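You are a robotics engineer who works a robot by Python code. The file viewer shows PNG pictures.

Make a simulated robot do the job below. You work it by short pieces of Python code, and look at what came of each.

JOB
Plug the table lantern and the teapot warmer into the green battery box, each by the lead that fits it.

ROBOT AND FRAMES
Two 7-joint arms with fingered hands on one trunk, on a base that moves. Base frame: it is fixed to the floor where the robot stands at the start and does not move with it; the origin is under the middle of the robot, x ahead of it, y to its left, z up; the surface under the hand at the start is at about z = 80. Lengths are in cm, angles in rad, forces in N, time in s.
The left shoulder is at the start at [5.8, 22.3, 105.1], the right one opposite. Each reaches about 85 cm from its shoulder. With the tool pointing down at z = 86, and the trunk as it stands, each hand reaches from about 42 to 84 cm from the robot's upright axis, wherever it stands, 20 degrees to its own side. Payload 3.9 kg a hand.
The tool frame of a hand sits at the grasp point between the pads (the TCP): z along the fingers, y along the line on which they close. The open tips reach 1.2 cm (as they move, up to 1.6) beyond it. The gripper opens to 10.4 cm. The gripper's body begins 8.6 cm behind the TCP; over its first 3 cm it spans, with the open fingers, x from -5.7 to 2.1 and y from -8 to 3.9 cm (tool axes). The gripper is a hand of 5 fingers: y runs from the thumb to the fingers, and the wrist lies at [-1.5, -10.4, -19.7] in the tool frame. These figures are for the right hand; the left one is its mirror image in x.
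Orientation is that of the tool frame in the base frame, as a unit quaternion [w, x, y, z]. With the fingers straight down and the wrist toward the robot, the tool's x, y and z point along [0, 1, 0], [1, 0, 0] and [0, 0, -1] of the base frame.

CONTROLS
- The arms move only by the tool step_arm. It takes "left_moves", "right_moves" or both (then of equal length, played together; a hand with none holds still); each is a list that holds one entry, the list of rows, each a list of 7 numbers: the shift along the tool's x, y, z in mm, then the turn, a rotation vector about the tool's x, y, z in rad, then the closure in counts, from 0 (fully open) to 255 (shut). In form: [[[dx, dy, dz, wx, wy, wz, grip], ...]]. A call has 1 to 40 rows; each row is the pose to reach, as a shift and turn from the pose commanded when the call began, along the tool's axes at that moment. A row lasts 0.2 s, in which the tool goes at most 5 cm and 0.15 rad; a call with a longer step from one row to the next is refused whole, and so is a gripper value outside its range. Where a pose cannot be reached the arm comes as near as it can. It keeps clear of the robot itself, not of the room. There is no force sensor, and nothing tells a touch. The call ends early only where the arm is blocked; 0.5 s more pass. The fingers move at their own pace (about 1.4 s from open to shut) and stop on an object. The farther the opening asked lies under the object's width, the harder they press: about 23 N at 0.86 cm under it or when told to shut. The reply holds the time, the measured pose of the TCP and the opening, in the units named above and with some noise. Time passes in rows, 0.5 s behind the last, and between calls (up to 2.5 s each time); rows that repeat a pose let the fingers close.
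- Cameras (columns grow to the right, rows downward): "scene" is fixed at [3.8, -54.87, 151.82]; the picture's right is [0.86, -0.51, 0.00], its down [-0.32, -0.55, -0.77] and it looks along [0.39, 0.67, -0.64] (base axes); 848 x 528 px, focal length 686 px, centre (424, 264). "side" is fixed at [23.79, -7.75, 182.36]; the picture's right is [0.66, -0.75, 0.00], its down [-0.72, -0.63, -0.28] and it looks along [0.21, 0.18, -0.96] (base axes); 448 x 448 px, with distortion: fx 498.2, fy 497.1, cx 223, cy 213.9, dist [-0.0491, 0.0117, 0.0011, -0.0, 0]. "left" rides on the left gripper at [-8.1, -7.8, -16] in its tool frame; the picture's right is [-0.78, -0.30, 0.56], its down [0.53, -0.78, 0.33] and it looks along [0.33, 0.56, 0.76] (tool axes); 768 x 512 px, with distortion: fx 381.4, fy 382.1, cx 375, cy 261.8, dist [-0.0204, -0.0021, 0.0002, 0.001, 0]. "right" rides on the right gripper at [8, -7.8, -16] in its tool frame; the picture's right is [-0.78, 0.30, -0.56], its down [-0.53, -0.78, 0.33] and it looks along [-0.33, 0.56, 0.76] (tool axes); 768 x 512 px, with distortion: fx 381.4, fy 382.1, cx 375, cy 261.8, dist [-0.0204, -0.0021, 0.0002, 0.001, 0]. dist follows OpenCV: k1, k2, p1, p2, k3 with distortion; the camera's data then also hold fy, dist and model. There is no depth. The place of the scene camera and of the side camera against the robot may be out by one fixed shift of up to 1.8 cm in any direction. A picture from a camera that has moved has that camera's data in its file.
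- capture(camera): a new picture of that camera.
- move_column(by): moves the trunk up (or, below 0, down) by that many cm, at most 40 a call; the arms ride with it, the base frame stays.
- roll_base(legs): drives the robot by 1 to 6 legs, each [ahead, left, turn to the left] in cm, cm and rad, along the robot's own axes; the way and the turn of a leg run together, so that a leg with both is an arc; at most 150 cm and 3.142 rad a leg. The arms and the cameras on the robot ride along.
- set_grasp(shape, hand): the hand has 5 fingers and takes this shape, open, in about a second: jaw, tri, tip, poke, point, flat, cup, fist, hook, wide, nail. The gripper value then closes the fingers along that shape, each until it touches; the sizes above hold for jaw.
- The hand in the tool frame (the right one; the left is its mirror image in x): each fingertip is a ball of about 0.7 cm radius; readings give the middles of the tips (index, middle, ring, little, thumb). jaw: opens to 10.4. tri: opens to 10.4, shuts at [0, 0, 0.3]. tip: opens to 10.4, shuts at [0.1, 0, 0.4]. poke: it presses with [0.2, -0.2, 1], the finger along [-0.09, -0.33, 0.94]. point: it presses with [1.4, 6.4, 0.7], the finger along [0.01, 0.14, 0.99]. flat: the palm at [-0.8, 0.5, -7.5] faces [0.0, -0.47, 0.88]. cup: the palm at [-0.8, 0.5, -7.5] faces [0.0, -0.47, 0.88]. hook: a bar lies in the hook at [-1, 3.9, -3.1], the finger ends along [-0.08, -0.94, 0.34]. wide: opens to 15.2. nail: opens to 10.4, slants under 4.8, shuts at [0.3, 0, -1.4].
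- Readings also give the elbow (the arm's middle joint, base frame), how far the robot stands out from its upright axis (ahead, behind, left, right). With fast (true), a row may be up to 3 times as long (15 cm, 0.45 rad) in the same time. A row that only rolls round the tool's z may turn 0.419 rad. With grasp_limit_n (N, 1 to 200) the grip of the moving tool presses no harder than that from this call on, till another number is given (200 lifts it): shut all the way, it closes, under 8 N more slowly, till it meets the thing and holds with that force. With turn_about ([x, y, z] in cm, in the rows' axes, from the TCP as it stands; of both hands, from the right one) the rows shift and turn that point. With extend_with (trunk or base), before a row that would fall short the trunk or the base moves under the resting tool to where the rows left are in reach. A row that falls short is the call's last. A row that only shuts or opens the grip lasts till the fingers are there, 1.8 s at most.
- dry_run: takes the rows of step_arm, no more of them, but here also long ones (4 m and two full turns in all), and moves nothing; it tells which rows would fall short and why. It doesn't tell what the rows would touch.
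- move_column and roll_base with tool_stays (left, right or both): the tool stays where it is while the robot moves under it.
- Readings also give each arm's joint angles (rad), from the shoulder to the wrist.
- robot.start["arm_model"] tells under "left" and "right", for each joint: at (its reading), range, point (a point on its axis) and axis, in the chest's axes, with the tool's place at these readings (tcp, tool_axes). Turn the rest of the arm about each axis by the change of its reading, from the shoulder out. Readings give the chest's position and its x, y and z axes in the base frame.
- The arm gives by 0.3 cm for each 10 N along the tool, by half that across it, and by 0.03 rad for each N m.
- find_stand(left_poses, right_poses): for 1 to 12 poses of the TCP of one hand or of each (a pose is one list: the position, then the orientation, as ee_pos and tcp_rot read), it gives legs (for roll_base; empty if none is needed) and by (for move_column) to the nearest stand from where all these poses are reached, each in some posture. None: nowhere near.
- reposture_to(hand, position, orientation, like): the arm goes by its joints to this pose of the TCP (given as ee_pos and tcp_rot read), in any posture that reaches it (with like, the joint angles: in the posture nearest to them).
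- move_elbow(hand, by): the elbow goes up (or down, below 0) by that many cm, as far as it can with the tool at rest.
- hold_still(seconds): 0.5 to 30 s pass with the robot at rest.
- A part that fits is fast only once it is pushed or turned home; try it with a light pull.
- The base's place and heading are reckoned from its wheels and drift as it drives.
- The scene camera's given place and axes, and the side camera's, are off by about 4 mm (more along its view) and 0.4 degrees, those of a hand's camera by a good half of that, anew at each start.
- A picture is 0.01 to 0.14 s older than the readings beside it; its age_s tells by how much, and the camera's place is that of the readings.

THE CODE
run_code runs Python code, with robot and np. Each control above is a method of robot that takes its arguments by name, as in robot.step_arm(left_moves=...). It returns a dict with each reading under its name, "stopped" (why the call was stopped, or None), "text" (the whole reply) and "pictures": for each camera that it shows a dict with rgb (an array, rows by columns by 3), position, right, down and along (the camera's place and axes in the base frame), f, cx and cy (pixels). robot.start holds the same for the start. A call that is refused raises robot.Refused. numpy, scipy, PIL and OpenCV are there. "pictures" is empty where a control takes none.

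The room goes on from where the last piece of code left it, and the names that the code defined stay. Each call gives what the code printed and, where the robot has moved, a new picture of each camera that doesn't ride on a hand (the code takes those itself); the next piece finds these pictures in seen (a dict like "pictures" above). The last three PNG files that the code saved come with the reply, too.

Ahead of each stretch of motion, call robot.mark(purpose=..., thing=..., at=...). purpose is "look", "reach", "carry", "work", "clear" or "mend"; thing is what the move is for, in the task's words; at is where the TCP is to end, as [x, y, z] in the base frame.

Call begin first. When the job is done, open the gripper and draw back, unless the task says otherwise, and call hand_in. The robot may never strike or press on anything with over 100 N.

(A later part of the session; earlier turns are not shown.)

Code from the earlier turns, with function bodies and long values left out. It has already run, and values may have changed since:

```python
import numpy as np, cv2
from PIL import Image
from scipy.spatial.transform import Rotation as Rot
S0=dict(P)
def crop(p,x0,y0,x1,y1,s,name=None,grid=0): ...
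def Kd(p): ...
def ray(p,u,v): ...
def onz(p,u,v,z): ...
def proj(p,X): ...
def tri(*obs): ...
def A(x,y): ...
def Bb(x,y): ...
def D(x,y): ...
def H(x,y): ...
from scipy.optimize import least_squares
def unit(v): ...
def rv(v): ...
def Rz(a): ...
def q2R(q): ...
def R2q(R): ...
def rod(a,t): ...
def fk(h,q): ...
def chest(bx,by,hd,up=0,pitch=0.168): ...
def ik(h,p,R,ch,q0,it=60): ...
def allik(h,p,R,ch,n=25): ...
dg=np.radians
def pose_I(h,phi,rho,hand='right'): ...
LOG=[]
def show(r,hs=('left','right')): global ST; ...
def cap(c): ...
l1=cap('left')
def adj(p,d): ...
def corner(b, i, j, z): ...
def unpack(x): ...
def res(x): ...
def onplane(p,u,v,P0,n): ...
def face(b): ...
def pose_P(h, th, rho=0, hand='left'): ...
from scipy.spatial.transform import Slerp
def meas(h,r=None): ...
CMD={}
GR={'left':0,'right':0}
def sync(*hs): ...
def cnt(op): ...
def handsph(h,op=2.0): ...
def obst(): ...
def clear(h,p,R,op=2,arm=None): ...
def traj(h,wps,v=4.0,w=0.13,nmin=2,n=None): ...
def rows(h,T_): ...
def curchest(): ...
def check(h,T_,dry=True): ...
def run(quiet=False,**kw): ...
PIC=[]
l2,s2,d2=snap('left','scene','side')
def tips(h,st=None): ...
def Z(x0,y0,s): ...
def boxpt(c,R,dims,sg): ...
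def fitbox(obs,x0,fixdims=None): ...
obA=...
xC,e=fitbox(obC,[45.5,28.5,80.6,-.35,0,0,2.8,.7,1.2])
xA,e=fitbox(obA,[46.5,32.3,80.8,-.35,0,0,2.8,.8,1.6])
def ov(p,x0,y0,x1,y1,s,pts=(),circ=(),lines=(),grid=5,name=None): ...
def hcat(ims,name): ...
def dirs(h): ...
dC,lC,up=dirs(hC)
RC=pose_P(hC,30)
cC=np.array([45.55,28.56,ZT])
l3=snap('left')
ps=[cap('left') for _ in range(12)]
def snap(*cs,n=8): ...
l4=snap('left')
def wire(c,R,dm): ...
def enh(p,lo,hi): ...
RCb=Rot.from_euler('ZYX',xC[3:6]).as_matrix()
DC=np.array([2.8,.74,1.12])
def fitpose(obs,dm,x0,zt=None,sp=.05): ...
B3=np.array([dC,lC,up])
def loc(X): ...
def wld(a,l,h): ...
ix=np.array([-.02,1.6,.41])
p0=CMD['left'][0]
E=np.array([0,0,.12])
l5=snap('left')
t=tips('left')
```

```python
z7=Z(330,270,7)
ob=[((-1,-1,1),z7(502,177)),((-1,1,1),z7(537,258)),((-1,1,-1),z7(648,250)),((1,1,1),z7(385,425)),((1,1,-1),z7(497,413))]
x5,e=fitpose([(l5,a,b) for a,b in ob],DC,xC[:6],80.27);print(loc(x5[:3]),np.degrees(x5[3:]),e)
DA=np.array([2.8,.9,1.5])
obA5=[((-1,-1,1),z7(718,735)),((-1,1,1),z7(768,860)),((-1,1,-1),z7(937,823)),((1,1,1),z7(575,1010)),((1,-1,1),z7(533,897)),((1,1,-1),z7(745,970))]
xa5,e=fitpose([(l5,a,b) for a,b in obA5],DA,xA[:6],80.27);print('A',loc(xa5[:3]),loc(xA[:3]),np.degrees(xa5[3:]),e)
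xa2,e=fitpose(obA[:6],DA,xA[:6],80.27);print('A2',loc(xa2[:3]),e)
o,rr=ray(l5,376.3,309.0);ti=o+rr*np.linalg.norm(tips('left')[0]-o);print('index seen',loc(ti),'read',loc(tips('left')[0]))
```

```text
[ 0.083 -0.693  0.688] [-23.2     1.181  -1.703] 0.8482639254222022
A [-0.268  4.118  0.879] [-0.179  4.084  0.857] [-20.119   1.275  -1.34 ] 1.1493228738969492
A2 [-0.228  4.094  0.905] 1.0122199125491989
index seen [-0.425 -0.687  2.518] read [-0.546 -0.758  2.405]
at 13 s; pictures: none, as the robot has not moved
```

```python
robot.mark(purpose='work',thing='small plug of the white lead (roll it flat)',at=list(map(float,meas('left')[0]-1.85*lC-1.2*up)))
d2_,l2_,_=dirs(-23)
p0=CMD['left'][0];g=GR['left'];dz=-.56-.2
arc=[(0,0),(-.15,.04),(-.31,.08),(-.48,.11),(-.64,.125),(-.82,.12),(-1.0,.1),(-1.16,.05),(-1.325,-.015),(-1.47,-.1),(-1.615,-.21),(-1.74,-.34),(-1.845,-.46)]
Tr=[(p0-.35*up,RC,g),(p0-.65*up,RC,g),(p0+dz*up,RC,g)]+[(p0+a*l2_+(dz+b)*up,RC,g) for a,b in arc]
run(left=Tr)
l6=snap('left');t=tips('left');print(loc(t[[0,4]]))
ov(enh(l6,20,200),330,270,470,420,7,circ=[(t[0],.7),(t[4],.7)],name='a.png')
```

```text
t 16.8 stopped None
left [44.34, 27.72, 81.7] [0.043, 0.952, -0.165, 0.255] open 1.91 
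  tips [[-0.01, 1.61, 0.34], [0.89, -0.35, -4.81], [2.47, -0.73, -5.68], [3.69, -0.77, -6.1], [0.03, -1.67, 0.31]] 
  q [0.293, 0.771, -0.248, 1.599, 1.538, -1.34, -1.941] elbow [10.07, 44.93, 97.56]
left err [-0.123 -0.015  0.145] rot [ 2. -0. -1.] mrad open 1.91
[[-0.698 -2.807  1.217]
 [-0.676  0.473  1.27 ]]
at 17 s; pictures: scene, side, a.png
```

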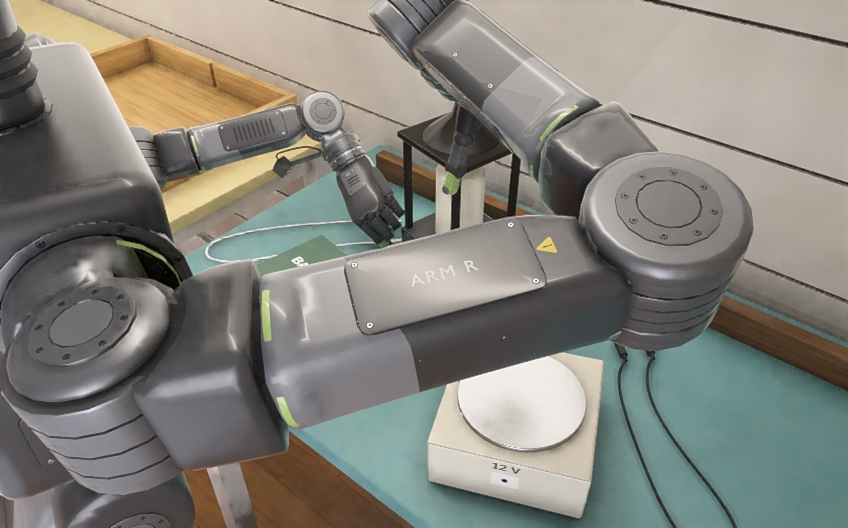

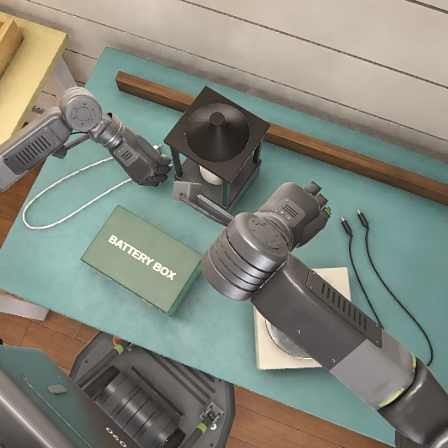

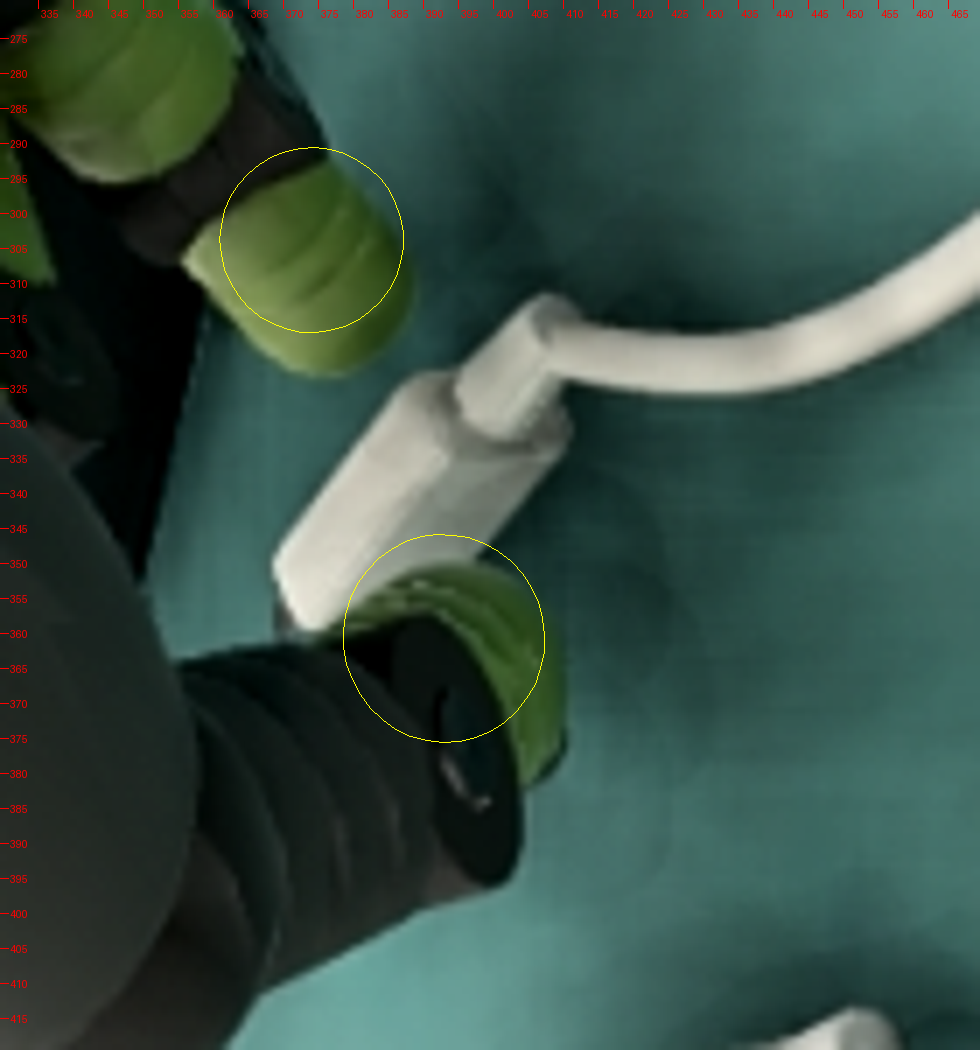

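```python
ob=[((-1,-1,1),z7(413,371)),((-1,1,1),z7(450,460)),((-1,1,-1),z7(577,445)),((1,1,1),z7(297,636)),((1,-1,1),z7(268,562))]
x6,e=fitpose([(l6,a,b) for a,b in ob],DC,xC[:6],80.27);print(loc(x6[:3]),np.degrees(x6[3:]),e)
o,rr=ray(l6,375.7,310.5);ti=o+rr*np.linalg.norm(tips('left')[0]-o);print('index seen',loc(ti),'read',loc(tips('left')[0]))
# camera pose against the reported tool pose
for p in (l2,l3,l4,l5,l6):
    pp,RR=meas('left',p['st']);print(RR.T@(p['position']-pp),RR.T@p['along'])
# the strain relief end of the large plug, which was not touched
print(loc(onz(l6,*z7(858,1030),81.03)),loc(onz(l5,*z7(908,695),81.03)))
def topview(p,z,x0,x1,y0,y1,s):
    xs=np.arange(x1,x0,-1/s);ys=np.arange(y1,y0,-1/s);X,Y=np.meshgrid(xs,ys,indexing='ij')
    uv=proj(p,np.stack([X.ravel(),Y.ravel(),np.full(X.size,z)],1)).reshape(*X.shape,2).astype(np.float32)
    return cv2.remap(p['rgb'],uv[...,0],uv[...,1],cv2.INTER_LINEAR)
hcat([Image.fromarray(topview(p,80.45,30,50,24,38,30)) for p in (l2,l5,l6)],'a.png')
```

```text
[-0.023 -0.878  0.671] [-19.631   0.489  -1.574] 1.0053052687930517
index seen [-0.539 -2.483  1.153] read [-0.698 -2.807  1.217]
[ -7.969  -7.819 -15.968] [0.334 0.555 0.762]
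[ -8.121  -7.958 -15.968] [0.336 0.556 0.76 ]
[ -8.115  -7.796 -16.006] [0.334 0.555 0.762]
[ -8.004  -7.796 -16.006] [0.334 0.556 0.761]
[ -8.078  -7.991 -15.868] [0.335 0.556 0.761]
[-2.761  4.028  0.85 ] [-2.633  4.01   0.85 ]
at 17 s; pictures: a.png
```

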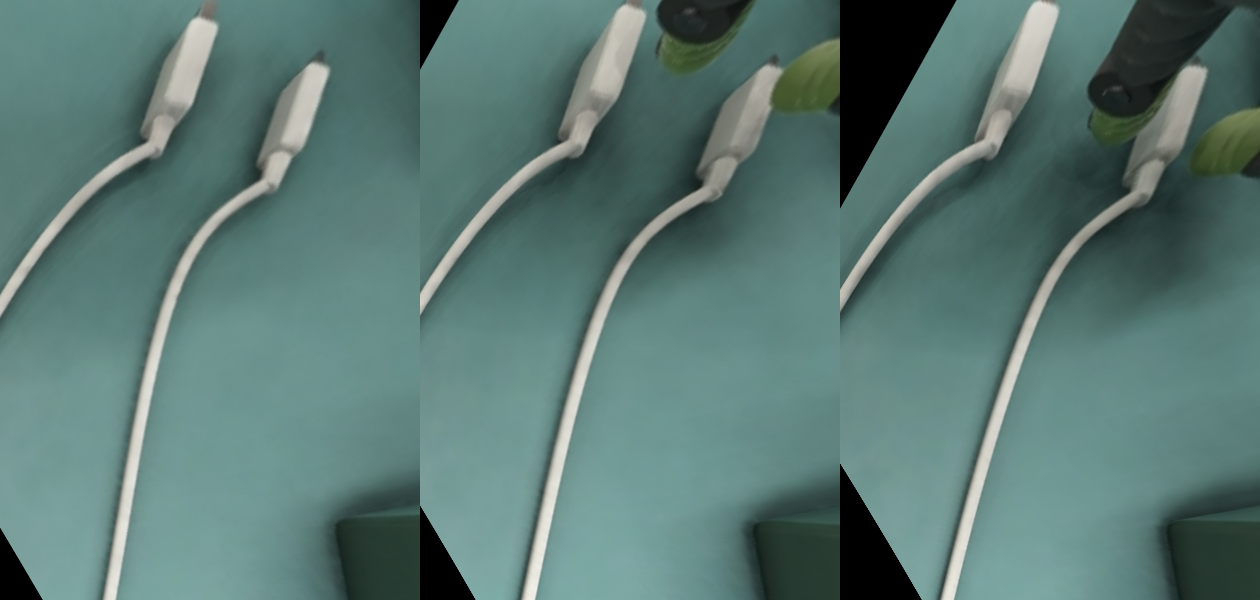

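```python
def follow(h,q,T_,ch=None):
    ch=ch or curchest();Q=[]
    for p,R,g in T_:
        q,e,pts=ik(h,p,R,ch,q);Q.append((q,e,pts))
    return Q
def hh(pl,Rl,ol,pr,Rr,orr):
    a=handsph('left',ol);b=handsph('right',orr)
    A_=a[:,:3]@Rl.T+pl;B_=b[:,:3]@Rr.T+pr
    d=np.linalg.norm(A_[:,None]-B_[None],axis=2)-a[:,3][:,None]-b[:,3][None]
    i,j=np.unravel_index(d.argmin(),d.shape);return round(float(d.min()),2),a[i,:3],b[j,:3]
TIPZ=np.array([0,0,.35])
# pick of the small plug near its front
cP=wld(-.15,-.9,0)
for hd,th_,ro in [(-20,8,0),(-20,8,8),(-10,8,8),(-10,10,5),(-5,10,8),(-10,15,5)]:
    R=pose_P(hd,th_,-ro);p=cP+.8*dC+.95*up-R@TIPZ
    c=clear('left',p,R,1.6);print(hd,th_,ro,{k:round(float(v),2) for k,v in c.items() if v<3},'z',R[:,2])
def pass_poses(c,hd,thL,thR,rl=45,sep=1.5):
    d=dirs(hd)[0];RL=pose_P(hd,thL,-rl);RR=pose_P(hd,thR,90-rl,'right')
    return np.array(c)-RL@TIPZ,RL,np.array(c)-sep*d-RR@TIPZ,RR
for thL,thR in[(5,40),(10,40),(15,40)]:
    pl,RL,pr,RR=pass_poses([35,10,100],8,thL,thR);print(thL,thR,hh(pl,RL,.7,pr,RR,2.2),hh(pl,RL,2,pr,RR,1.1))
pl,RL,pr,RR=pass_poses([35,10,100],8,10,40)
print(RL[:,2],RR[:,2])
Q=follow('left',ST['left_joint angles'],traj('left',[(pl,RL)]));print('L',Q[-1][0],max(a[1] for a in Q),Q[-1][2][[3,5]])
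Q=follow('right',ST['right_joint angles'],traj('right',[(pr,RR)]));print('R',Q[-1][0],max(a[1] for a in Q),Q[-1][2][[3,5]])
for a in Q[::3]:print(a[0],round(a[1],3),a[2][3])
for nm,p,R in[('pass',pr,RR),('ins',np.array([42.6,16.2,83.9]),pose_P(7.6,40,0,'right'))]:
    print(nm)
    for a in allik('right',p,R,curchest(),16)[:6]:print('  %.2f'%a[0],a[1],a[2][3])
```

```text
-20 8 0 {'lbase': 0.58, 'post': 1.05, 'table': 0.38} z [ 0.131 -0.048 -0.99 ]
-20 8 8 {'lbase': 1.06, 'post': 1.6, 'table': 0.22} z [ 0.084 -0.177 -0.981]
-10 8 8 {'lbase': 0.95, 'post': 1.56, 'table': 0.22} z [ 0.113 -0.16  -0.981]
-10 10 5 {'lbase': 0.8, 'post': 1.32, 'table': 0.3} z [ 0.156 -0.115 -0.981]
-5 10 8 {'lbase': 0.96, 'post': 1.58, 'table': 0.22} z [ 0.161 -0.152 -0.975]
-10 15 5 {'lbase': 0.89, 'post': 1.42, 'table': 0.3} z [ 0.24  -0.128 -0.962]
5 40 (0.47, array([ 0.  , -1.38, -1.5 ]), array([-0. ,  1.8,  0.3])) (0.57, array([-0.4  ,  2.714, -3.7  ]), array([-1. ,  3.4, -3. ]))
10 40 (0.32, array([-0.4  ,  2.441, -3.7  ]), array([-1. ,  3.4, -3. ])) (0.23, array([-0.4  ,  2.714, -3.7  ]), array([-1. ,  3.4, -3. ]))
15 40 (-0.01, array([-0.4  ,  2.441, -3.7  ]), array([-1. ,  3.4, -3. ])) (-0.11, array([-0.4  ,  2.714, -3.7  ]), array([-1. ,  3.4, -3. ]))
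[ 0.269 -0.665 -0.696] [ 0.561  0.626 -0.542]
L [ 0.069  0.628 -0.052  2.186  1.785 -1.035 -0.999] 4.809903796428993e-05 [[  4.801  41.449  93.568]
 [ 30.014  31.054 106.784]]
R [ 0.696  0.626 -1.19   2.262 -2.862  0.35  -3.002] 0.10443003690343869 [[ 19.388 -40.017  98.861]
 [ 25.897 -11.137 105.339]]
[ 1.712  0.381 -1.387  1.99  -2.051  1.716 -1.645] 0.0 [ 32.436 -32.677 124.064]
[ 1.657  0.435 -1.47   2.219 -2.334  1.556 -1.674] 0.0 [ 32.033 -34.316 122.165]
[ 1.565  0.496 -1.618  2.383 -2.755  1.352 -1.737] 0.0 [ 31.307 -36.159 119.058]
[ 0.453  0.307 -0.78   2.407 -2.862  1.111 -3.002] 0.031 [ 16.096 -30.875  91.834]
[ 0.596  0.575 -1.07   2.315 -2.862  0.53  -3.002] 0.025 [ 17.824 -38.655  96.622]
pass
  0.24 [ 0.983  0.663 -1.564  2.272  2.612  0.43  -2.123] [ 23.756 -40.892 104.502]
  0.24 [ 1.247  0.634 -1.843  2.272  2.365  0.571 -1.745] [ 27.282 -40.179 110.146]
  0.24 [ 0.353  0.466 -0.892  2.272  0.634 -0.472 -0.484] [ 12.502 -35.651  92.063]
  0.24 [ 0.482  0.545 -1.032  2.272  0.413 -0.398 -0.18 ] [ 15.326 -37.829  94.547]
  0.24 [ 0.876  0.657 -1.451  2.272 -0.376 -0.39   0.815] [ 22.198 -40.761 102.341]
  0.24 [ 1.659  0.441 -2.286  2.272  2.211  0.903 -1.323] [ 31.859 -34.921 120.686]
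ins
  0.55 [ 1.184  0.148 -1.76   1.66   0.384 -0.707  0.065] [ 31.413 -25.212 106.666]
  0.54 [ 1.248  0.134 -1.833  1.66   0.365 -0.681  0.166] [ 32.181 -24.773 108.438]
  0.39 [ 0.479 -0.016 -0.942  1.66   0.348 -1.016 -0.91 ] [ 17.058 -20.18   91.141]
  0.31 [ 1.604 -0.05  -2.254  1.66   0.137 -0.567  0.893] [ 34.208 -19.117 119.111]
  0.00 [ 0.141 -0.399 -0.496  1.66   0.158 -1.157 -1.507] [ 6.852 -8.715 90.601]
  0.00 [ 0.14  -0.401 -0.495  1.66   0.158 -1.158 -1.509] [ 6.826 -8.675 90.615]
at 17 s; pictures: none, as the robot has not moved
```

```python
C0T={'left':np.array([-8.06,-7.85,-15.96]),'right':np.array([8.,-7.8,-16.])}
BIAS={'left':np.array([.115,-.15,.02]),'right':np.zeros(3)}
CAX={'left':None,'right':None}
for h in('left','right'):
    p=S0[h];R_=q2R(robot.start[h+'_tcp_rot']);CAX[h]=R_.T@np.stack([p['right'],p['down'],p['along']],1)
CAX['left']=Rot.from_matrix([meas('left',p['st'])[1].T@np.stack([p['right'],p['down'],p['along']],1) for p in(l1,l2,l3,l4,l5,l6)]).mean().as_matrix()
def toolof(p,h):
    R=Rot.from_matrix(np.stack([p['right'],p['down'],p['along']],1)@CAX[h].T).as_matrix();return p['position']-R@C0T[h],R
def fixc(p,h):
    q=dict(p);q['position']=p['position']-toolof(p,h)[1]@BIAS[h];return q
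print(toolof(l6,'left')[0]-CMD['left'][0])
E=np.array([-.02,.06,.16])
RP=pose_P(-19.6,5,-5)
pP=wld(-.13+.85,-1.03,1.0)-RP@np.array([0,0,.33])
robot.mark(purpose='reach',thing='small plug of the white lead',at=list(map(float,pP)))
Tc=traj('left',[(pP-E,RP)],w=.1);check('left',Tc,False)
run(left=Tc)
l7=fixc(snap('left'),'left');pt,Rt=toolof(PIC[-1],'left');t=np.array(ST['left_fingertips'])@Rt.T+pt;print(loc(t[[0,4]]))
cNow=wld(-.13,-1.03,.05+.56)
ov(enh(l7,20,200),330,270,470,420,7,circ=[(t[0],.7),(t[4],.7)],lines=wire(cNow,Rz(dg(-19.6)),DC),name='a.png')
```

```text
[-0.042  0.098  0.077]
left 7 rows; clear {'box': (5.4, 0), 'lbase': (0.6, 6), 'candle': (3.5, 6), 'post': (1.1, 6), 'table': (0.2, 6)} q [ 0.684  0.633 -0.482  1.173  1.513 -1.695 -1.753] e 0.0 elbow [19.516 40.933 99.852]
t 18.5 stopped None
left [45.85, 27.29, 81.6] [0.048, 0.984, -0.167, 0.035] open 1.91 
  tips [[-0.01, 1.61, 0.34], [0.89, -0.35, -4.81], [2.47, -0.73, -5.68], [3.69, -0.77, -6.1], [0.03, -1.67, 0.31]] 
  q [0.674, 0.641, -0.475, 1.208, 1.511, -1.696, -1.73] elbow [19.26, 41.16, 99.8]
left err [-0.035 -0.035  0.253] rot [5. 0. 2.] mrad open 1.91
[[ 0.558 -2.689  1.282]
 [ 0.59   0.583  1.049]]
at 19 s; pictures: scene, side, a.png
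```

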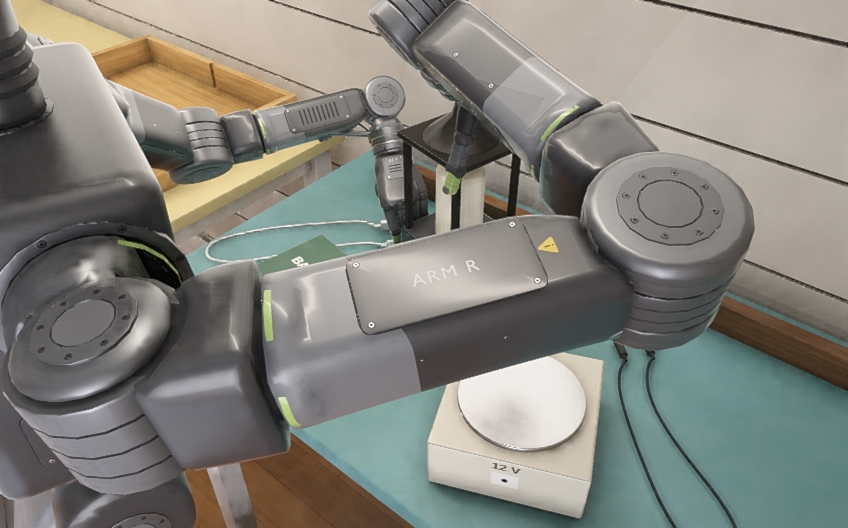

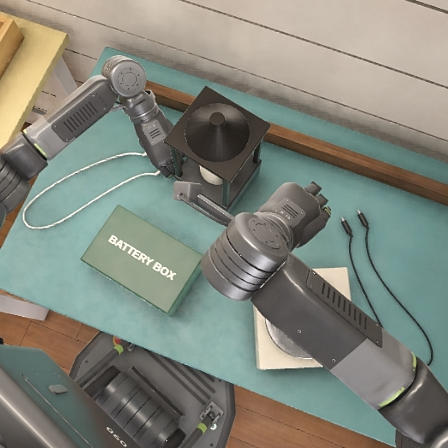

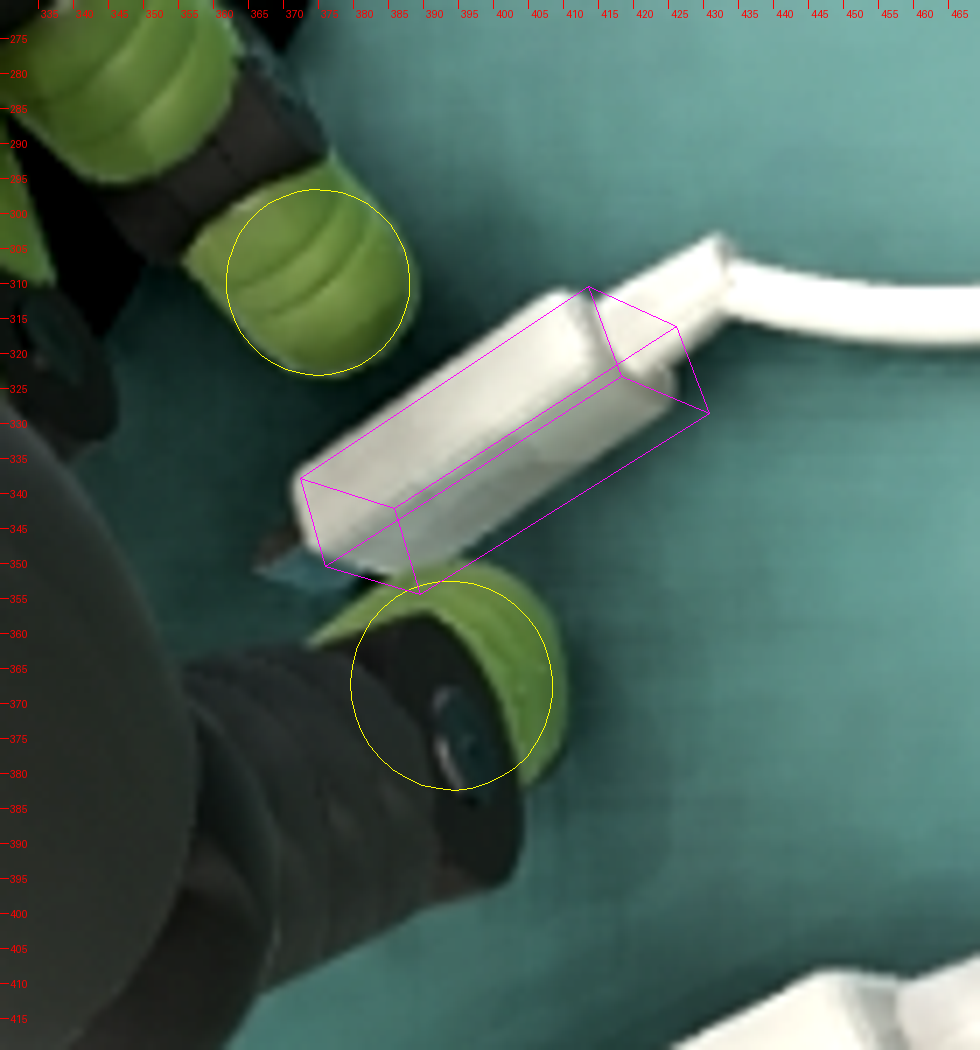

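```python
p0=CMD['left'][0];p1=p0-.25*up+.15*dC;g=GR['left']
run(left=[(p0*.5+p1*.5,RP,g),(p1,RP,g),(p1,RP,255)],grasp_limit_n=12)
l8=fixc(snap('left'),'left');pt,Rt=toolof(PIC[-1],'left');t=np.array(ST['left_fingertips'])@Rt.T+pt;print(loc(t[[0,4]]))
ov(enh(l8,20,220),345,290,445,390,10,circ=[(t[0],.7),(t[4],.7)],name='a.png')
```

```text
t 20.7 stopped None
left [45.9, 27.23, 81.34] [0.048, 0.984, -0.166, 0.036] open 0.62 
  tips [[-0.39, 0.62, 0.41], [0.92, -0.36, -5.26], [2.5, -0.68, -6.01], [3.68, -0.7, -6.59], [0.02, -1.1, 0.2]] 
  q [0.675, 0.637, -0.478, 1.196, 1.508, -1.691, -1.738] elbow [19.5, 41.12, 99.89]
left err [-0.127 -0.044  0.243] rot [ 4. -2.  4.] mrad open 0.62
[[ 0.431 -1.655  0.631]
 [ 0.815  0.081  0.736]]
at 21 s; pictures: scene, side, a.png
```

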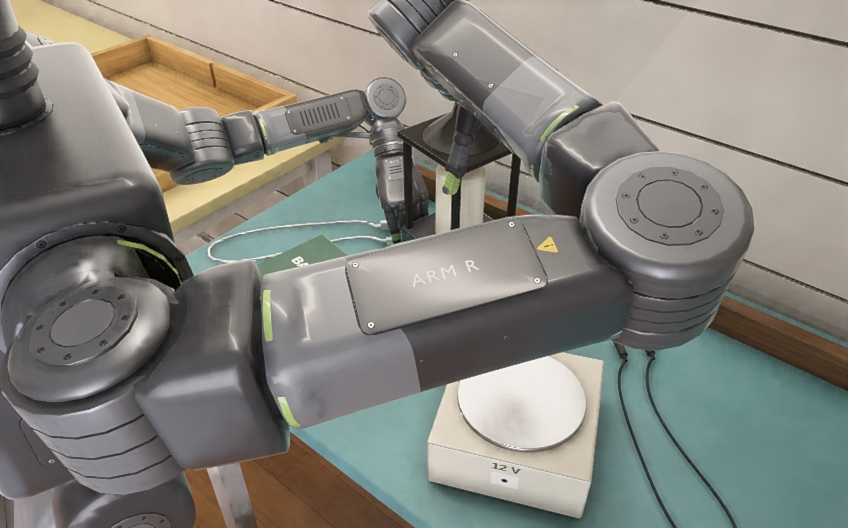

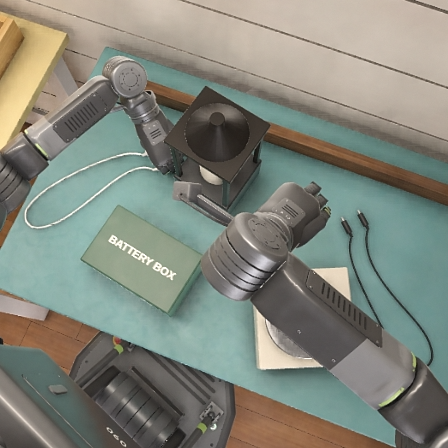

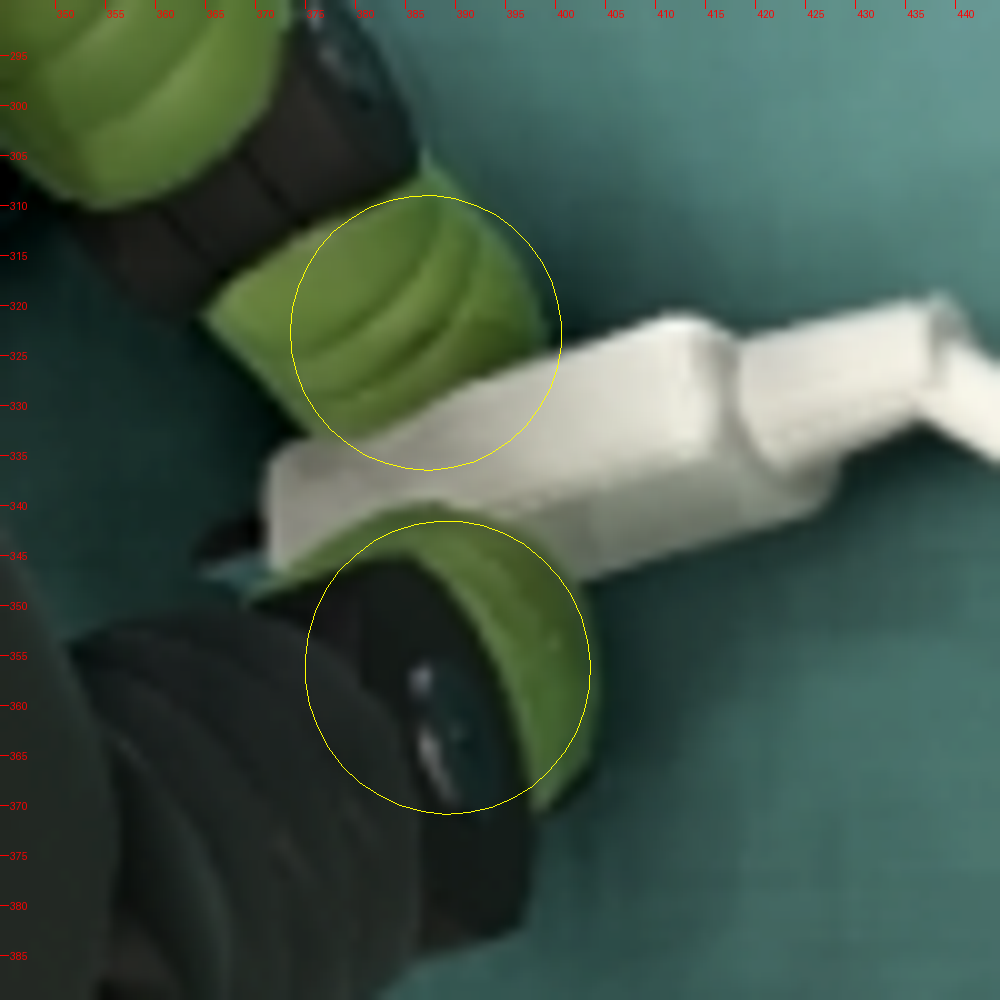

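```python
z10=Z(345,290,10);DC=np.array([2.7,.73,1.1])
ob=[((-1,-1,1),z10(675,306)),((-1,1,1),z10(716,452)),((-1,1,-1),z10(845,494)),((1,-1,1),z10(260,448)),((1,1,1),z10(268,578))]
x8,e=fitpose([(l8,a,b) for a,b in ob],DC,np.r_[cNow,-.6,0,0],80.23);print(loc(x8[:3]),np.degrees(x8[3:]),e)
pt,Rt=toolof(PIC[-1],'left')
Rpl=Rot.from_euler('ZYX',x8[3:6]).as_matrix()
inL=(Rt.T@(x8[:3]-pt),Rt.T@Rpl);print(inL)
print('tips in plug frame',(np.array(ST['left_fingertips'])[[0,4]]@Rt.T+pt-x8[:3])@Rpl)
def Rplug(hd,roll): return Rz(dg(hd))@rod([1,0,0],dg(roll))
def holdL(c,Rp,inn=None):
    inn=inn or inL;R=Rp@inn[1].T;return np.array(c)-R@inn[0],R
def takeR(c,Rp,th=40,st=-.65):
    # plug frame: x axis, y thin axis (left when on edge), z wide axis; the right hand's fingers come from -y
    R=Rp@rod([1,0,0],dg(90))@pose_P(0,th,0,'right');return np.array(c)+st*Rp[:,0]-R@TIPZ,R
for hd,ro,c in[(0,-45,[35,9,101]),(-10,-50,[35,9,101]),(0,-55,[34,5,103])]:
    Rp=Rplug(hd,ro);pl,RL=holdL(c,Rp);pr,RR=takeR(c,Rp)
    print(hd,ro,RL[:,2],RR[:,2],hh(pl,RL,.5,pr,RR,2.2),hh(pl,RL,1.8,pr,RR,.9))
    Tl=traj('left',[(CMD['left'][0]+[-1,.6,3],RP),(pl,RL)]);check('left',Tl,False)
    print({k:round(float(v),1) for k,v in clear('right',pr,RR).items() if v<8})
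    for a in allik('right',pr,RR,curchest(),10)[:3]:print('  %.2f'%a[0],a[1],a[2][3],a[2][5])
```

```text
[ 0.018 -0.628  0.637] [-34.631   0.764  -3.141] 1.3035945559947208
(array([-0.791, -0.404,  0.286]), array([[ 0.958,  0.263,  0.114],
       [ 0.261, -0.965,  0.031],
       [ 0.118, -0.001, -0.993]]))
tips in plug frame [[ 0.666 -0.883 -0.046]
 [ 0.585  0.885  0.155]]
0 -45 [ 0.118 -0.703 -0.702] [ 0.643  0.542 -0.542] (-0.01, array([ 0. , -1.3, -1.5]), array([-0. ,  1.8,  0.3])) (0.45, array([ 0.   , -1.824, -1.5  ]), array([-0.  ,  1.15,  0.3 ]))
left 11 rows; clear {'lbase': (0.9, 0), 'roof': (-0.1, 6), 'cone': (4.2, 7), 'candle': (3.6, 0), 'post': (0.2, 6), 'table': (1.2, 0), 'yellow': (5.6, 9)} q [ 0.167  0.596 -0.096  2.14   1.76  -1.074 -0.731] e 0.0 elbow [ 7.6   40.593 93.373]
{}
  0.18 [ 0.041  0.15  -0.611  2.338 -2.511  0.751  2.322] [  3.977 -25.997  87.457] [ 22.597  -9.938 105.171]
  0.18 [ 0.485  0.533 -1.07   2.338  0.024 -0.533  0.163] [ 15.579 -37.365  94.354] [ 22.6   -9.94 105.17]
  0.18 [ 0.649  0.594 -1.238  2.338 -0.194 -0.547  0.479] [ 18.796 -39.015  97.516] [ 22.6   -9.94 105.17]
-10 -50 [-0.016 -0.77  -0.638] [ 0.719  0.373 -0.587] (-0.01, array([ 0. , -1.3, -1.5]), array([-0. ,  1.8,  0.3])) (0.45, array([ 0.   , -1.824, -1.5  ]), array([-0.  ,  1.15,  0.3 ]))
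left 10 rows; clear {'lbase': (0.9, 0), 'roof': (-0.6, 6), 'cone': (3.5, 6), 'candle': (3.3, 5), 'post': (-0.4, 5), 'table': (1.3, 0)} q [ 0.244  0.542 -0.12   1.974  1.953 -1.228 -0.893] e 0.0 elbow [ 9.846 39.057 92.96 ]
{}
  0.12 [ 0.811  0.5   -1.436  2.392 -0.346 -0.952  0.625] [ 22.979 -36.217  99.239] [ 19.575  -7.07  106.805]
  0.12 [ 0.683  0.478 -1.318  2.392 -0.296 -0.913  0.48 ] [ 20.516 -35.597  96.618] [ 19.575  -7.07  106.806]
  0.07 [ 0.818  0.501 -1.443  2.392  2.793  0.954 -2.508] [ 23.112 -36.238  99.39 ] [ 19.572  -7.067 106.803]
0 -55 [ 0.118 -0.814 -0.569] [ 0.643  0.439 -0.628] (-0.01, array([ 0. , -1.3, -1.5]), array([-0. ,  1.8,  0.3])) (0.45, array([ 0.   , -1.824, -1.5  ]), array([-0.  ,  1.15,  0.3 ]))
left 12 rows; clear {'lbase': (0.9, 0), 'roof': (0.0, 6), 'cone': (4.1, 7), 'candle': (3.6, 0), 'post': (0.1, 6), 'table': (1.2, 0), 'yellow': (5.9, 9)} q [ 0.129  0.488 -0.137  2.169  1.781 -0.975 -0.754] e 0.0 elbow [ 6.764 37.505 91.343]
{}
  0.02 [ 0.304  0.407 -0.719  2.494  0.491 -0.915 -0.413] [ 11.679 -33.993  90.997] [ 21.6   -12.928 110.394]
  0.02 [ 0.837  0.712 -1.261  2.494  0.095 -0.737  0.349] [ 21.104 -42.196 102.551] [ 21.6   -12.928 110.395]
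  0.02 [ 1.977  0.413 -2.416  2.494 -0.584 -1.054  1.71 ] [ 30.595 -34.185 130.032] [ 21.598 -12.926 110.397]
at 21 s; pictures: none, as the robot has not moved
```

```python
Rp=Rplug(3,-45);cH=np.array([34,21,99.]);pl,RL=holdL(cH,Rp);pr,RR=takeR(cH,Rp)
p0=CMD['left'][0]
Rm=Slerp([0,1],Rot.from_matrix([RP,RL]))
Tl=traj('left',[(p0+[-.4,.4,2],RP),(np.array([38.5,27.5,90]),Rm(.35).as_matrix()),(pl,RL)],v=3,w=.11);check('left',Tl)
for a in allik('right',pr,RR,curchest(),12)[:4]:print('  %.2f'%a[0],a[1],a[2][3],a[2][5])
robot.mark(purpose='carry',thing='small plug of the white lead',at=list(map(float,pl)))
run(left=Tl)
l9=fixc(snap('left'),'left');r9=snap('right')
hcat([ov(enh(l9,20,240),345,290,445,390,8),Image.fromarray(l9['rgb'])],'a.png')
```

```text
left 12 rows; clear {'box': (5.6, 5), 'lbase': (0.8, 0), 'roof': (4.7, 11), 'candle': (3.6, 0), 'post': (1.2, 1), 'table': (1.0, 0), 'yellow': (4.3, 11)} q [-0.069  0.746  0.219  2.001  2.078 -1.203 -1.008] e 0.0 elbow [ 1.482 44.933 96.197]
every row is in reach
left fingertips at the last pose, as now bent (base frame): [[34.7, 20.4, 99.8], [34.7, 25.5, 103.0], [36.0, 26.7, 103.1], [36.9, 27.5, 103.4], [34.6, 21.8, 98.7]]
  0.45 [ 0.442  0.147 -1.145  2.066 -0.024 -0.561 -0.011] [ 15.802 -25.233  90.489] [ 22.608   1.437 103.169]
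  0.45 [ 0.355  0.103 -1.067  2.066  0.088 -0.565 -0.207] [ 13.325 -23.875  89.328] [ 22.608   1.437 103.169]
  0.45 [ 0.912  0.249 -1.568  2.066 -0.463 -0.695  0.845] [ 26.779 -28.377  99.694] [ 22.608   1.438 103.171]
  0.45 [ 1.149  0.225 -1.782  2.066 -0.565 -0.818  1.16 ] [ 30.765 -27.641 105.683] [ 22.607   1.438 103.171]
t 23.8 stopped None
left [34.74, 21.26, 99.6] [0.386, 0.907, 0.168, 0.013] open 0.4 
  tips [[-0.18, 0.57, 0.38], [0.89, -0.29, -5.83], [2.55, -0.57, -6.5], [3.72, -0.57, -6.99], [-0.06, -1.12, 0.18]] 
  q [-0.061, 0.731, 0.232, 2.009, 2.061, -1.218, -0.988] elbow [1.68, 44.51, 95.81]
left err [-0.081  0.072  0.198] rot [-0.  1. -1.] mrad open 0.4
at 24 s; pictures: scene, side, a.png
```

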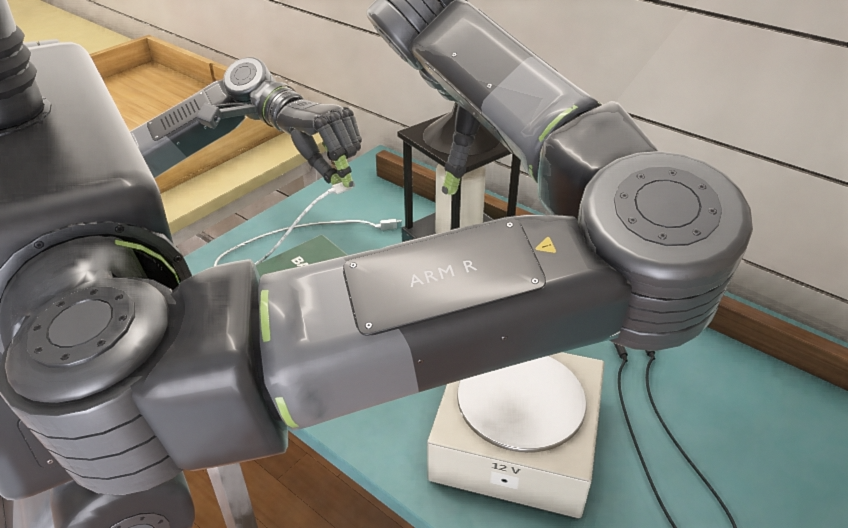

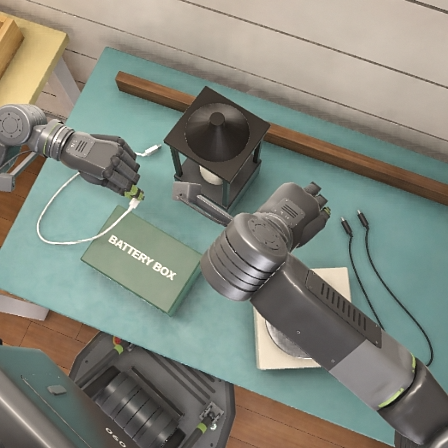

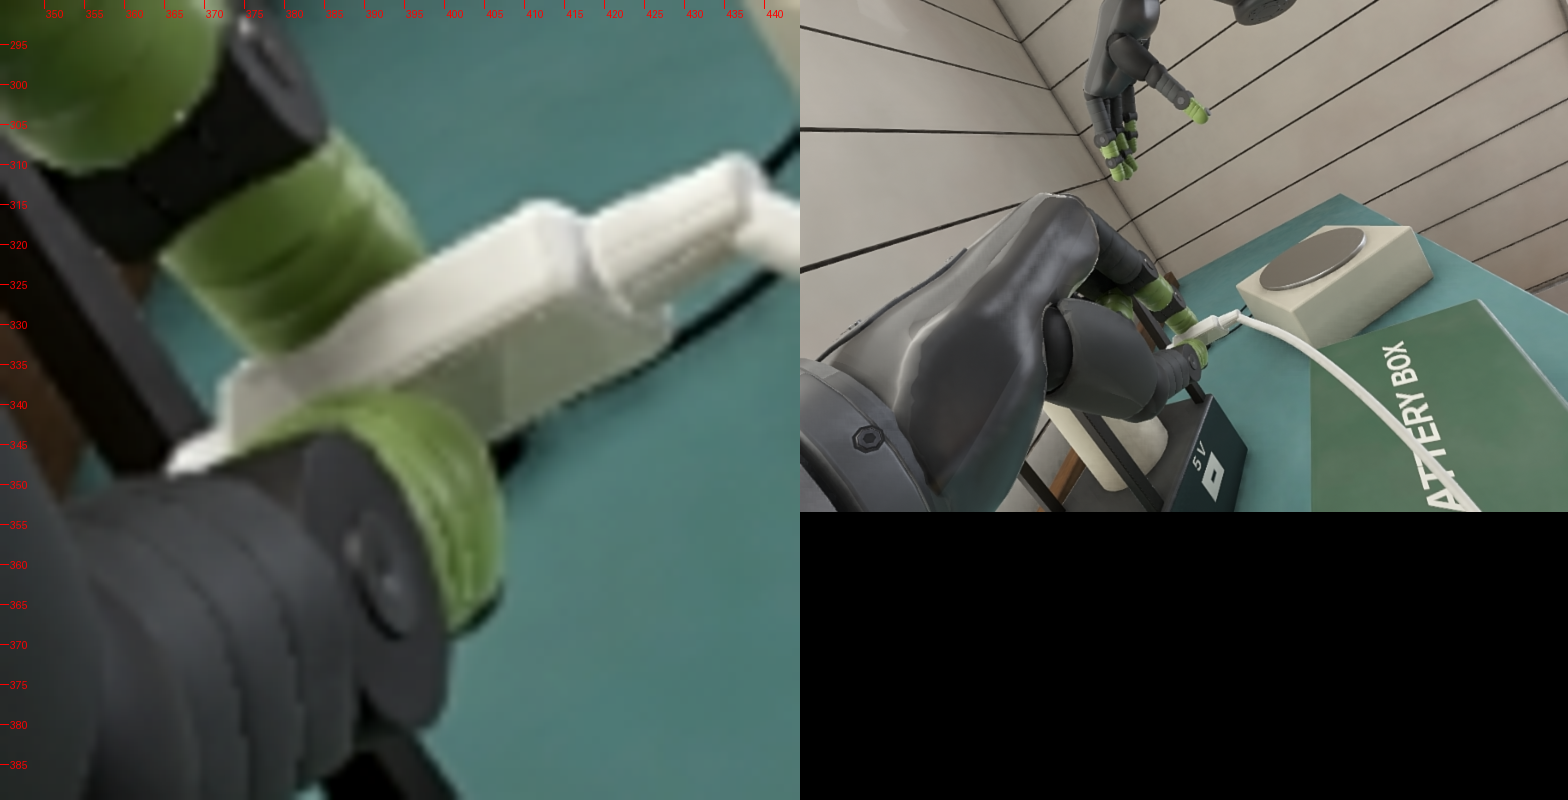

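```python
def jpath(h,q1,op=10):
    q0=np.array(ST[h+'_joint angles']);c,C=curchest();mn={};Ps=[]
    for t in np.linspace(0,1,21):
        p,R,pts,_=fk(h,q0+(q1-q0)*t);p=C@p+c;R=C@R;pts=pts@C.T+c;Ps.append(p)
        for k,d in clear(h,p,R,op,pts).items(): mn[k]=min(mn.get(k,99),round(float(d),1))
        o='left' if h=='right' else 'right'
        d=hh(*meas('left'),1,p,R,op)[0] if h=='right' else hh(p,R,op,*meas('right'),1)[0]
        mn['other']=min(mn.get('other',99),d)
    Ps=np.array(Ps);ln=Ps[0]+np.linspace(0,1,21)[:,None]*(Ps[-1]-Ps[0])
    return {k:v for k,v in mn.items() if v<12},round(float(np.linalg.norm(Ps-ln,axis=1).max()),1),Ps[::4]
for off in([-3,-9,5],[0,-12,6],[-2,-14,10]):
    pre=pr+off
    for like in([0.44,.15,-1.15,2.07,0,-.56,0],[.91,.25,-1.57,2.07,-.46,-.7,.85],[1.3,.2,-1.9,2.07,-.6,-.9,1.3]):
        q,e,pts=ik('right',pre,RR,curchest(),like);a=jpath('right',q);print(off,q,round(e,3),pts[3],a[0],a[1])
print(a[2])
```

```text
[-3, -9, 5] [ 0.456  0.392 -1.073  2.416  0.089 -0.697  0.026] 0.0 [ 15.527 -33.205  92.541] {'box': 11.5, 'roof': 5.0, 'cone': 9.5, 'candle': 9.5, 'post': 5.8, 'warmer': 10.4, 'table': 11.0, 'other': 7.02} 24.2
[-3, -9, 5] [ 0.989  0.52  -1.558  2.416 -0.361 -0.774  0.818] 0.0 [ 25.862 -36.849 103.526] {'box': 11.5, 'roof': 4.8, 'cone': 9.2, 'candle': 9.4, 'post': 5.7, 'other': 7.02} 19.6
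[-3, -9, 5] [ 1.383  0.46  -1.919  2.416 -0.551 -0.944  1.267] 0.0 [ 31.006 -35.174 113.276] {'box': 11.5, 'roof': 4.3, 'cone': 8.7, 'candle': 8.7, 'post': 5.1, 'other': 6.77} 18.6
[0, -12, 6] [ 0.548  0.516 -1.012  2.406  0.229 -0.618  0.058] 0.0 [ 17.275 -37.019  95.384] {'roof': 5.3, 'cone': 9.7, 'candle': 9.9, 'post': 6.1, 'other': 8.83} 24.0
[0, -12, 6] [ 1.047  0.653 -1.509  2.406 -0.303 -0.637  0.868] 0.0 [ 24.964 -40.627 106.17 ] {'roof': 5.3, 'cone': 9.7, 'candle': 9.7, 'post': 6.1, 'other': 8.45} 18.6
[0, -12, 6] [ 1.441  0.609 -1.902  2.407 -0.57  -0.786  1.346] 0.0 [ 29.149 -39.504 115.333] {'roof': 4.5, 'cone': 9.0, 'candle': 9.0, 'post': 5.3, 'other': 7.74} 16.8
[-2, -14, 10] [ 0.594  0.536 -0.935  2.513  0.34  -0.726  0.057] 0.022 [ 18.329 -37.673  96.492] {'roof': 5.3, 'cone': 9.8, 'candle': 10.0, 'post': 6.2, 'other': 9.39} 25.1
[-2, -14, 10] [ 1.081  0.705 -1.416  2.513 -0.118 -0.673  0.774] 0.022 [ 24.659 -42.043 107.663] {'roof': 5.6, 'cone': 9.9, 'candle': 10.2, 'post': 6.5, 'other': 9.66} 19.8
[-2, -14, 10] [ 1.438  0.699 -1.769  2.513 -0.387 -0.747  1.208] 0.022 [ 27.593 -41.89  115.799] {'roof': 5.1, 'cone': 9.6, 'candle': 9.7, 'post': 6.0, 'other': 9.21} 17.5
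[[ 43.507  -1.312 110.514]
 [ 33.591   7.618 107.01 ]
 [ 25.538  12.582 110.353]
 [ 24.443  13.761 114.833]
 [ 28.199  11.862 114.671]
 [ 31.789   7.093 108.948]]
at 24 s; pictures: none, as the robot has not moved
```

```python
robot.mark(purpose='reach',thing='small plug of the white lead',at=list(map(float,pr)))
show(robot.set_grasp(shape='tip',hand='right'),())
pre=pr+[-1,-10,5];q,e,pts=ik('right',pre,RR,curchest(),[1.05,.55,-1.55,2.3,-.35,-.7,.9]);print(q,e,jpath('right',q)[:2])
r=robot.reposture_to(hand='right',position=list(map(float,pre)),orientation=R2q(RR),like=list(map(float,q)));show(r,('right',));print(r['chest position'])
CMD['right']=(pre,RR);print(meas('right')[0]-pre)
l10,r10,s10,d10=snap('left','right','scene','side')
hcat([Image.fromarray(l10['rgb']),Image.fromarray(r10['rgb'])],'a.png')
```

```text
t 24.9 stopped None
[ 1.042  0.573 -1.563  2.384 -0.365 -0.702  0.888] 4.628598786619402e-06 ({'box': 11.5, 'roof': 5.0, 'cone': 9.4, 'candle': 9.4, 'post': 5.8, 'other': 6.99}, 18.8)
t 29.5 stopped None
right [32.11, 10.78, 104.22] [0.308, 0.106, 0.871, 0.368] open 10.37 
  tips [[0.02, 5.74, 0.2], [-0.92, -0.32, -4.71], [-2.48, -0.74, -5.45], [-3.62, -0.78, -6.2], [0.0, -5.98, 0.2]] 
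  q [1.08, 0.578, -1.593, 2.389, -0.387, -0.709, 0.93] elbow [26.51, -38.63, 106.29]
[-2.4, 0.12, 120.23]
[-0.026  0.015  0.03 ]
at 29 s; pictures: scene, side, a.png
```

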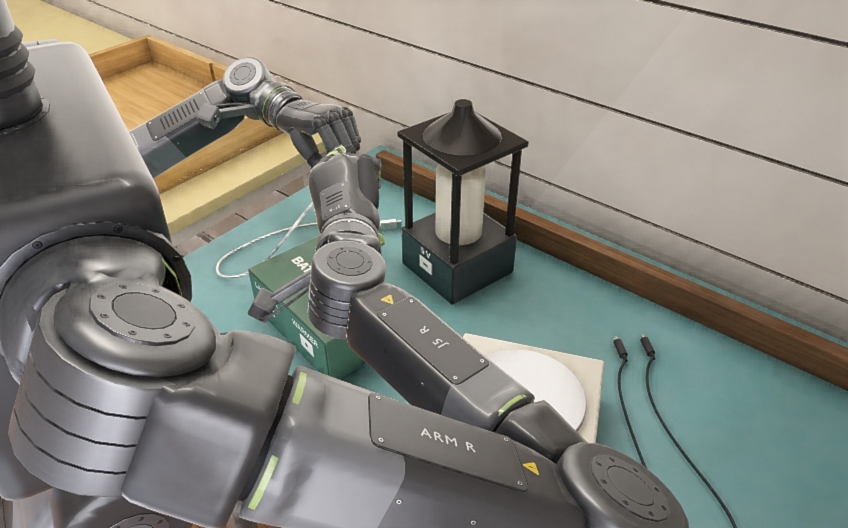

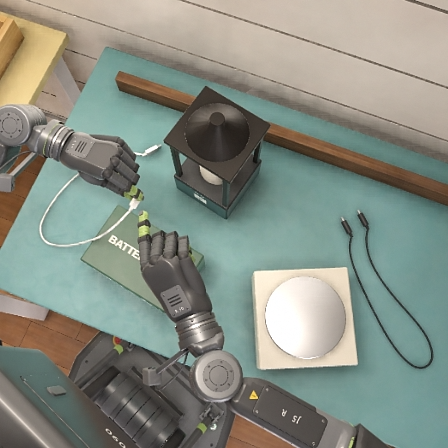

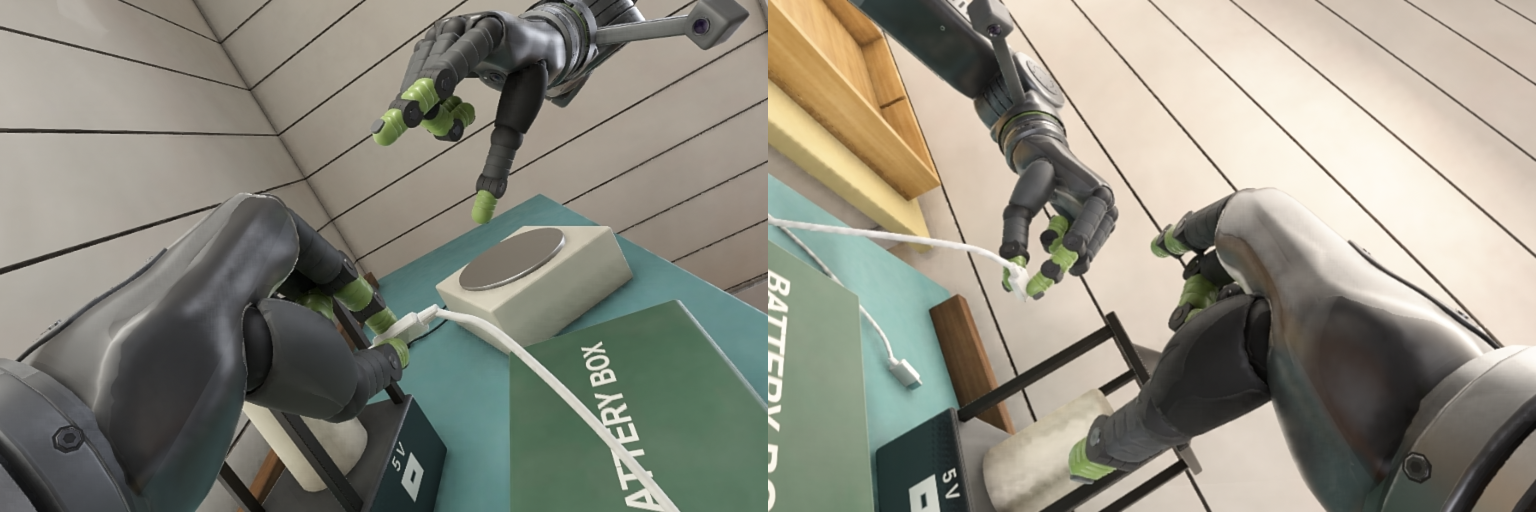

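```python
ptR,RtR=toolof(r10,'right');tR=np.array(ST['right_fingertips'])@RtR.T+ptR
ptL,RtL=toolof(l10,'left');tL=np.array(ST['left_fingertips'])@RtL.T+ptL
print(ptR,ptL);l10c=fixc(l10,'left')
hcat([ov(enh(l10c,20,240),360,295,450,365,9),ov(enh(r10,20,250),225,245,285,315,10,circ=[(tL[0],.7),(tL[4],.7)])],'a.png')
hcat([ov(l10c,365,100,415,155,8,circ=[(tR[0],.7)]),ov(l10c,460,180,510,235,8,circ=[(tR[4],.7)]),ov(r10,372,220,422,275,8,circ=[(tR[0],.7)]),ov(r10,290,430,350,490,7,circ=[(tR[4],.7)])],'b.png')
hcat([ov(l10c,390,445,440,510,12),ov(r10,130,460,195,512,12)],'c.png')
```

```text
[ 32.09   10.74  104.101] [34.731 21.302 99.755]
at 29 s; pictures: a.png, b.png, c.png
```

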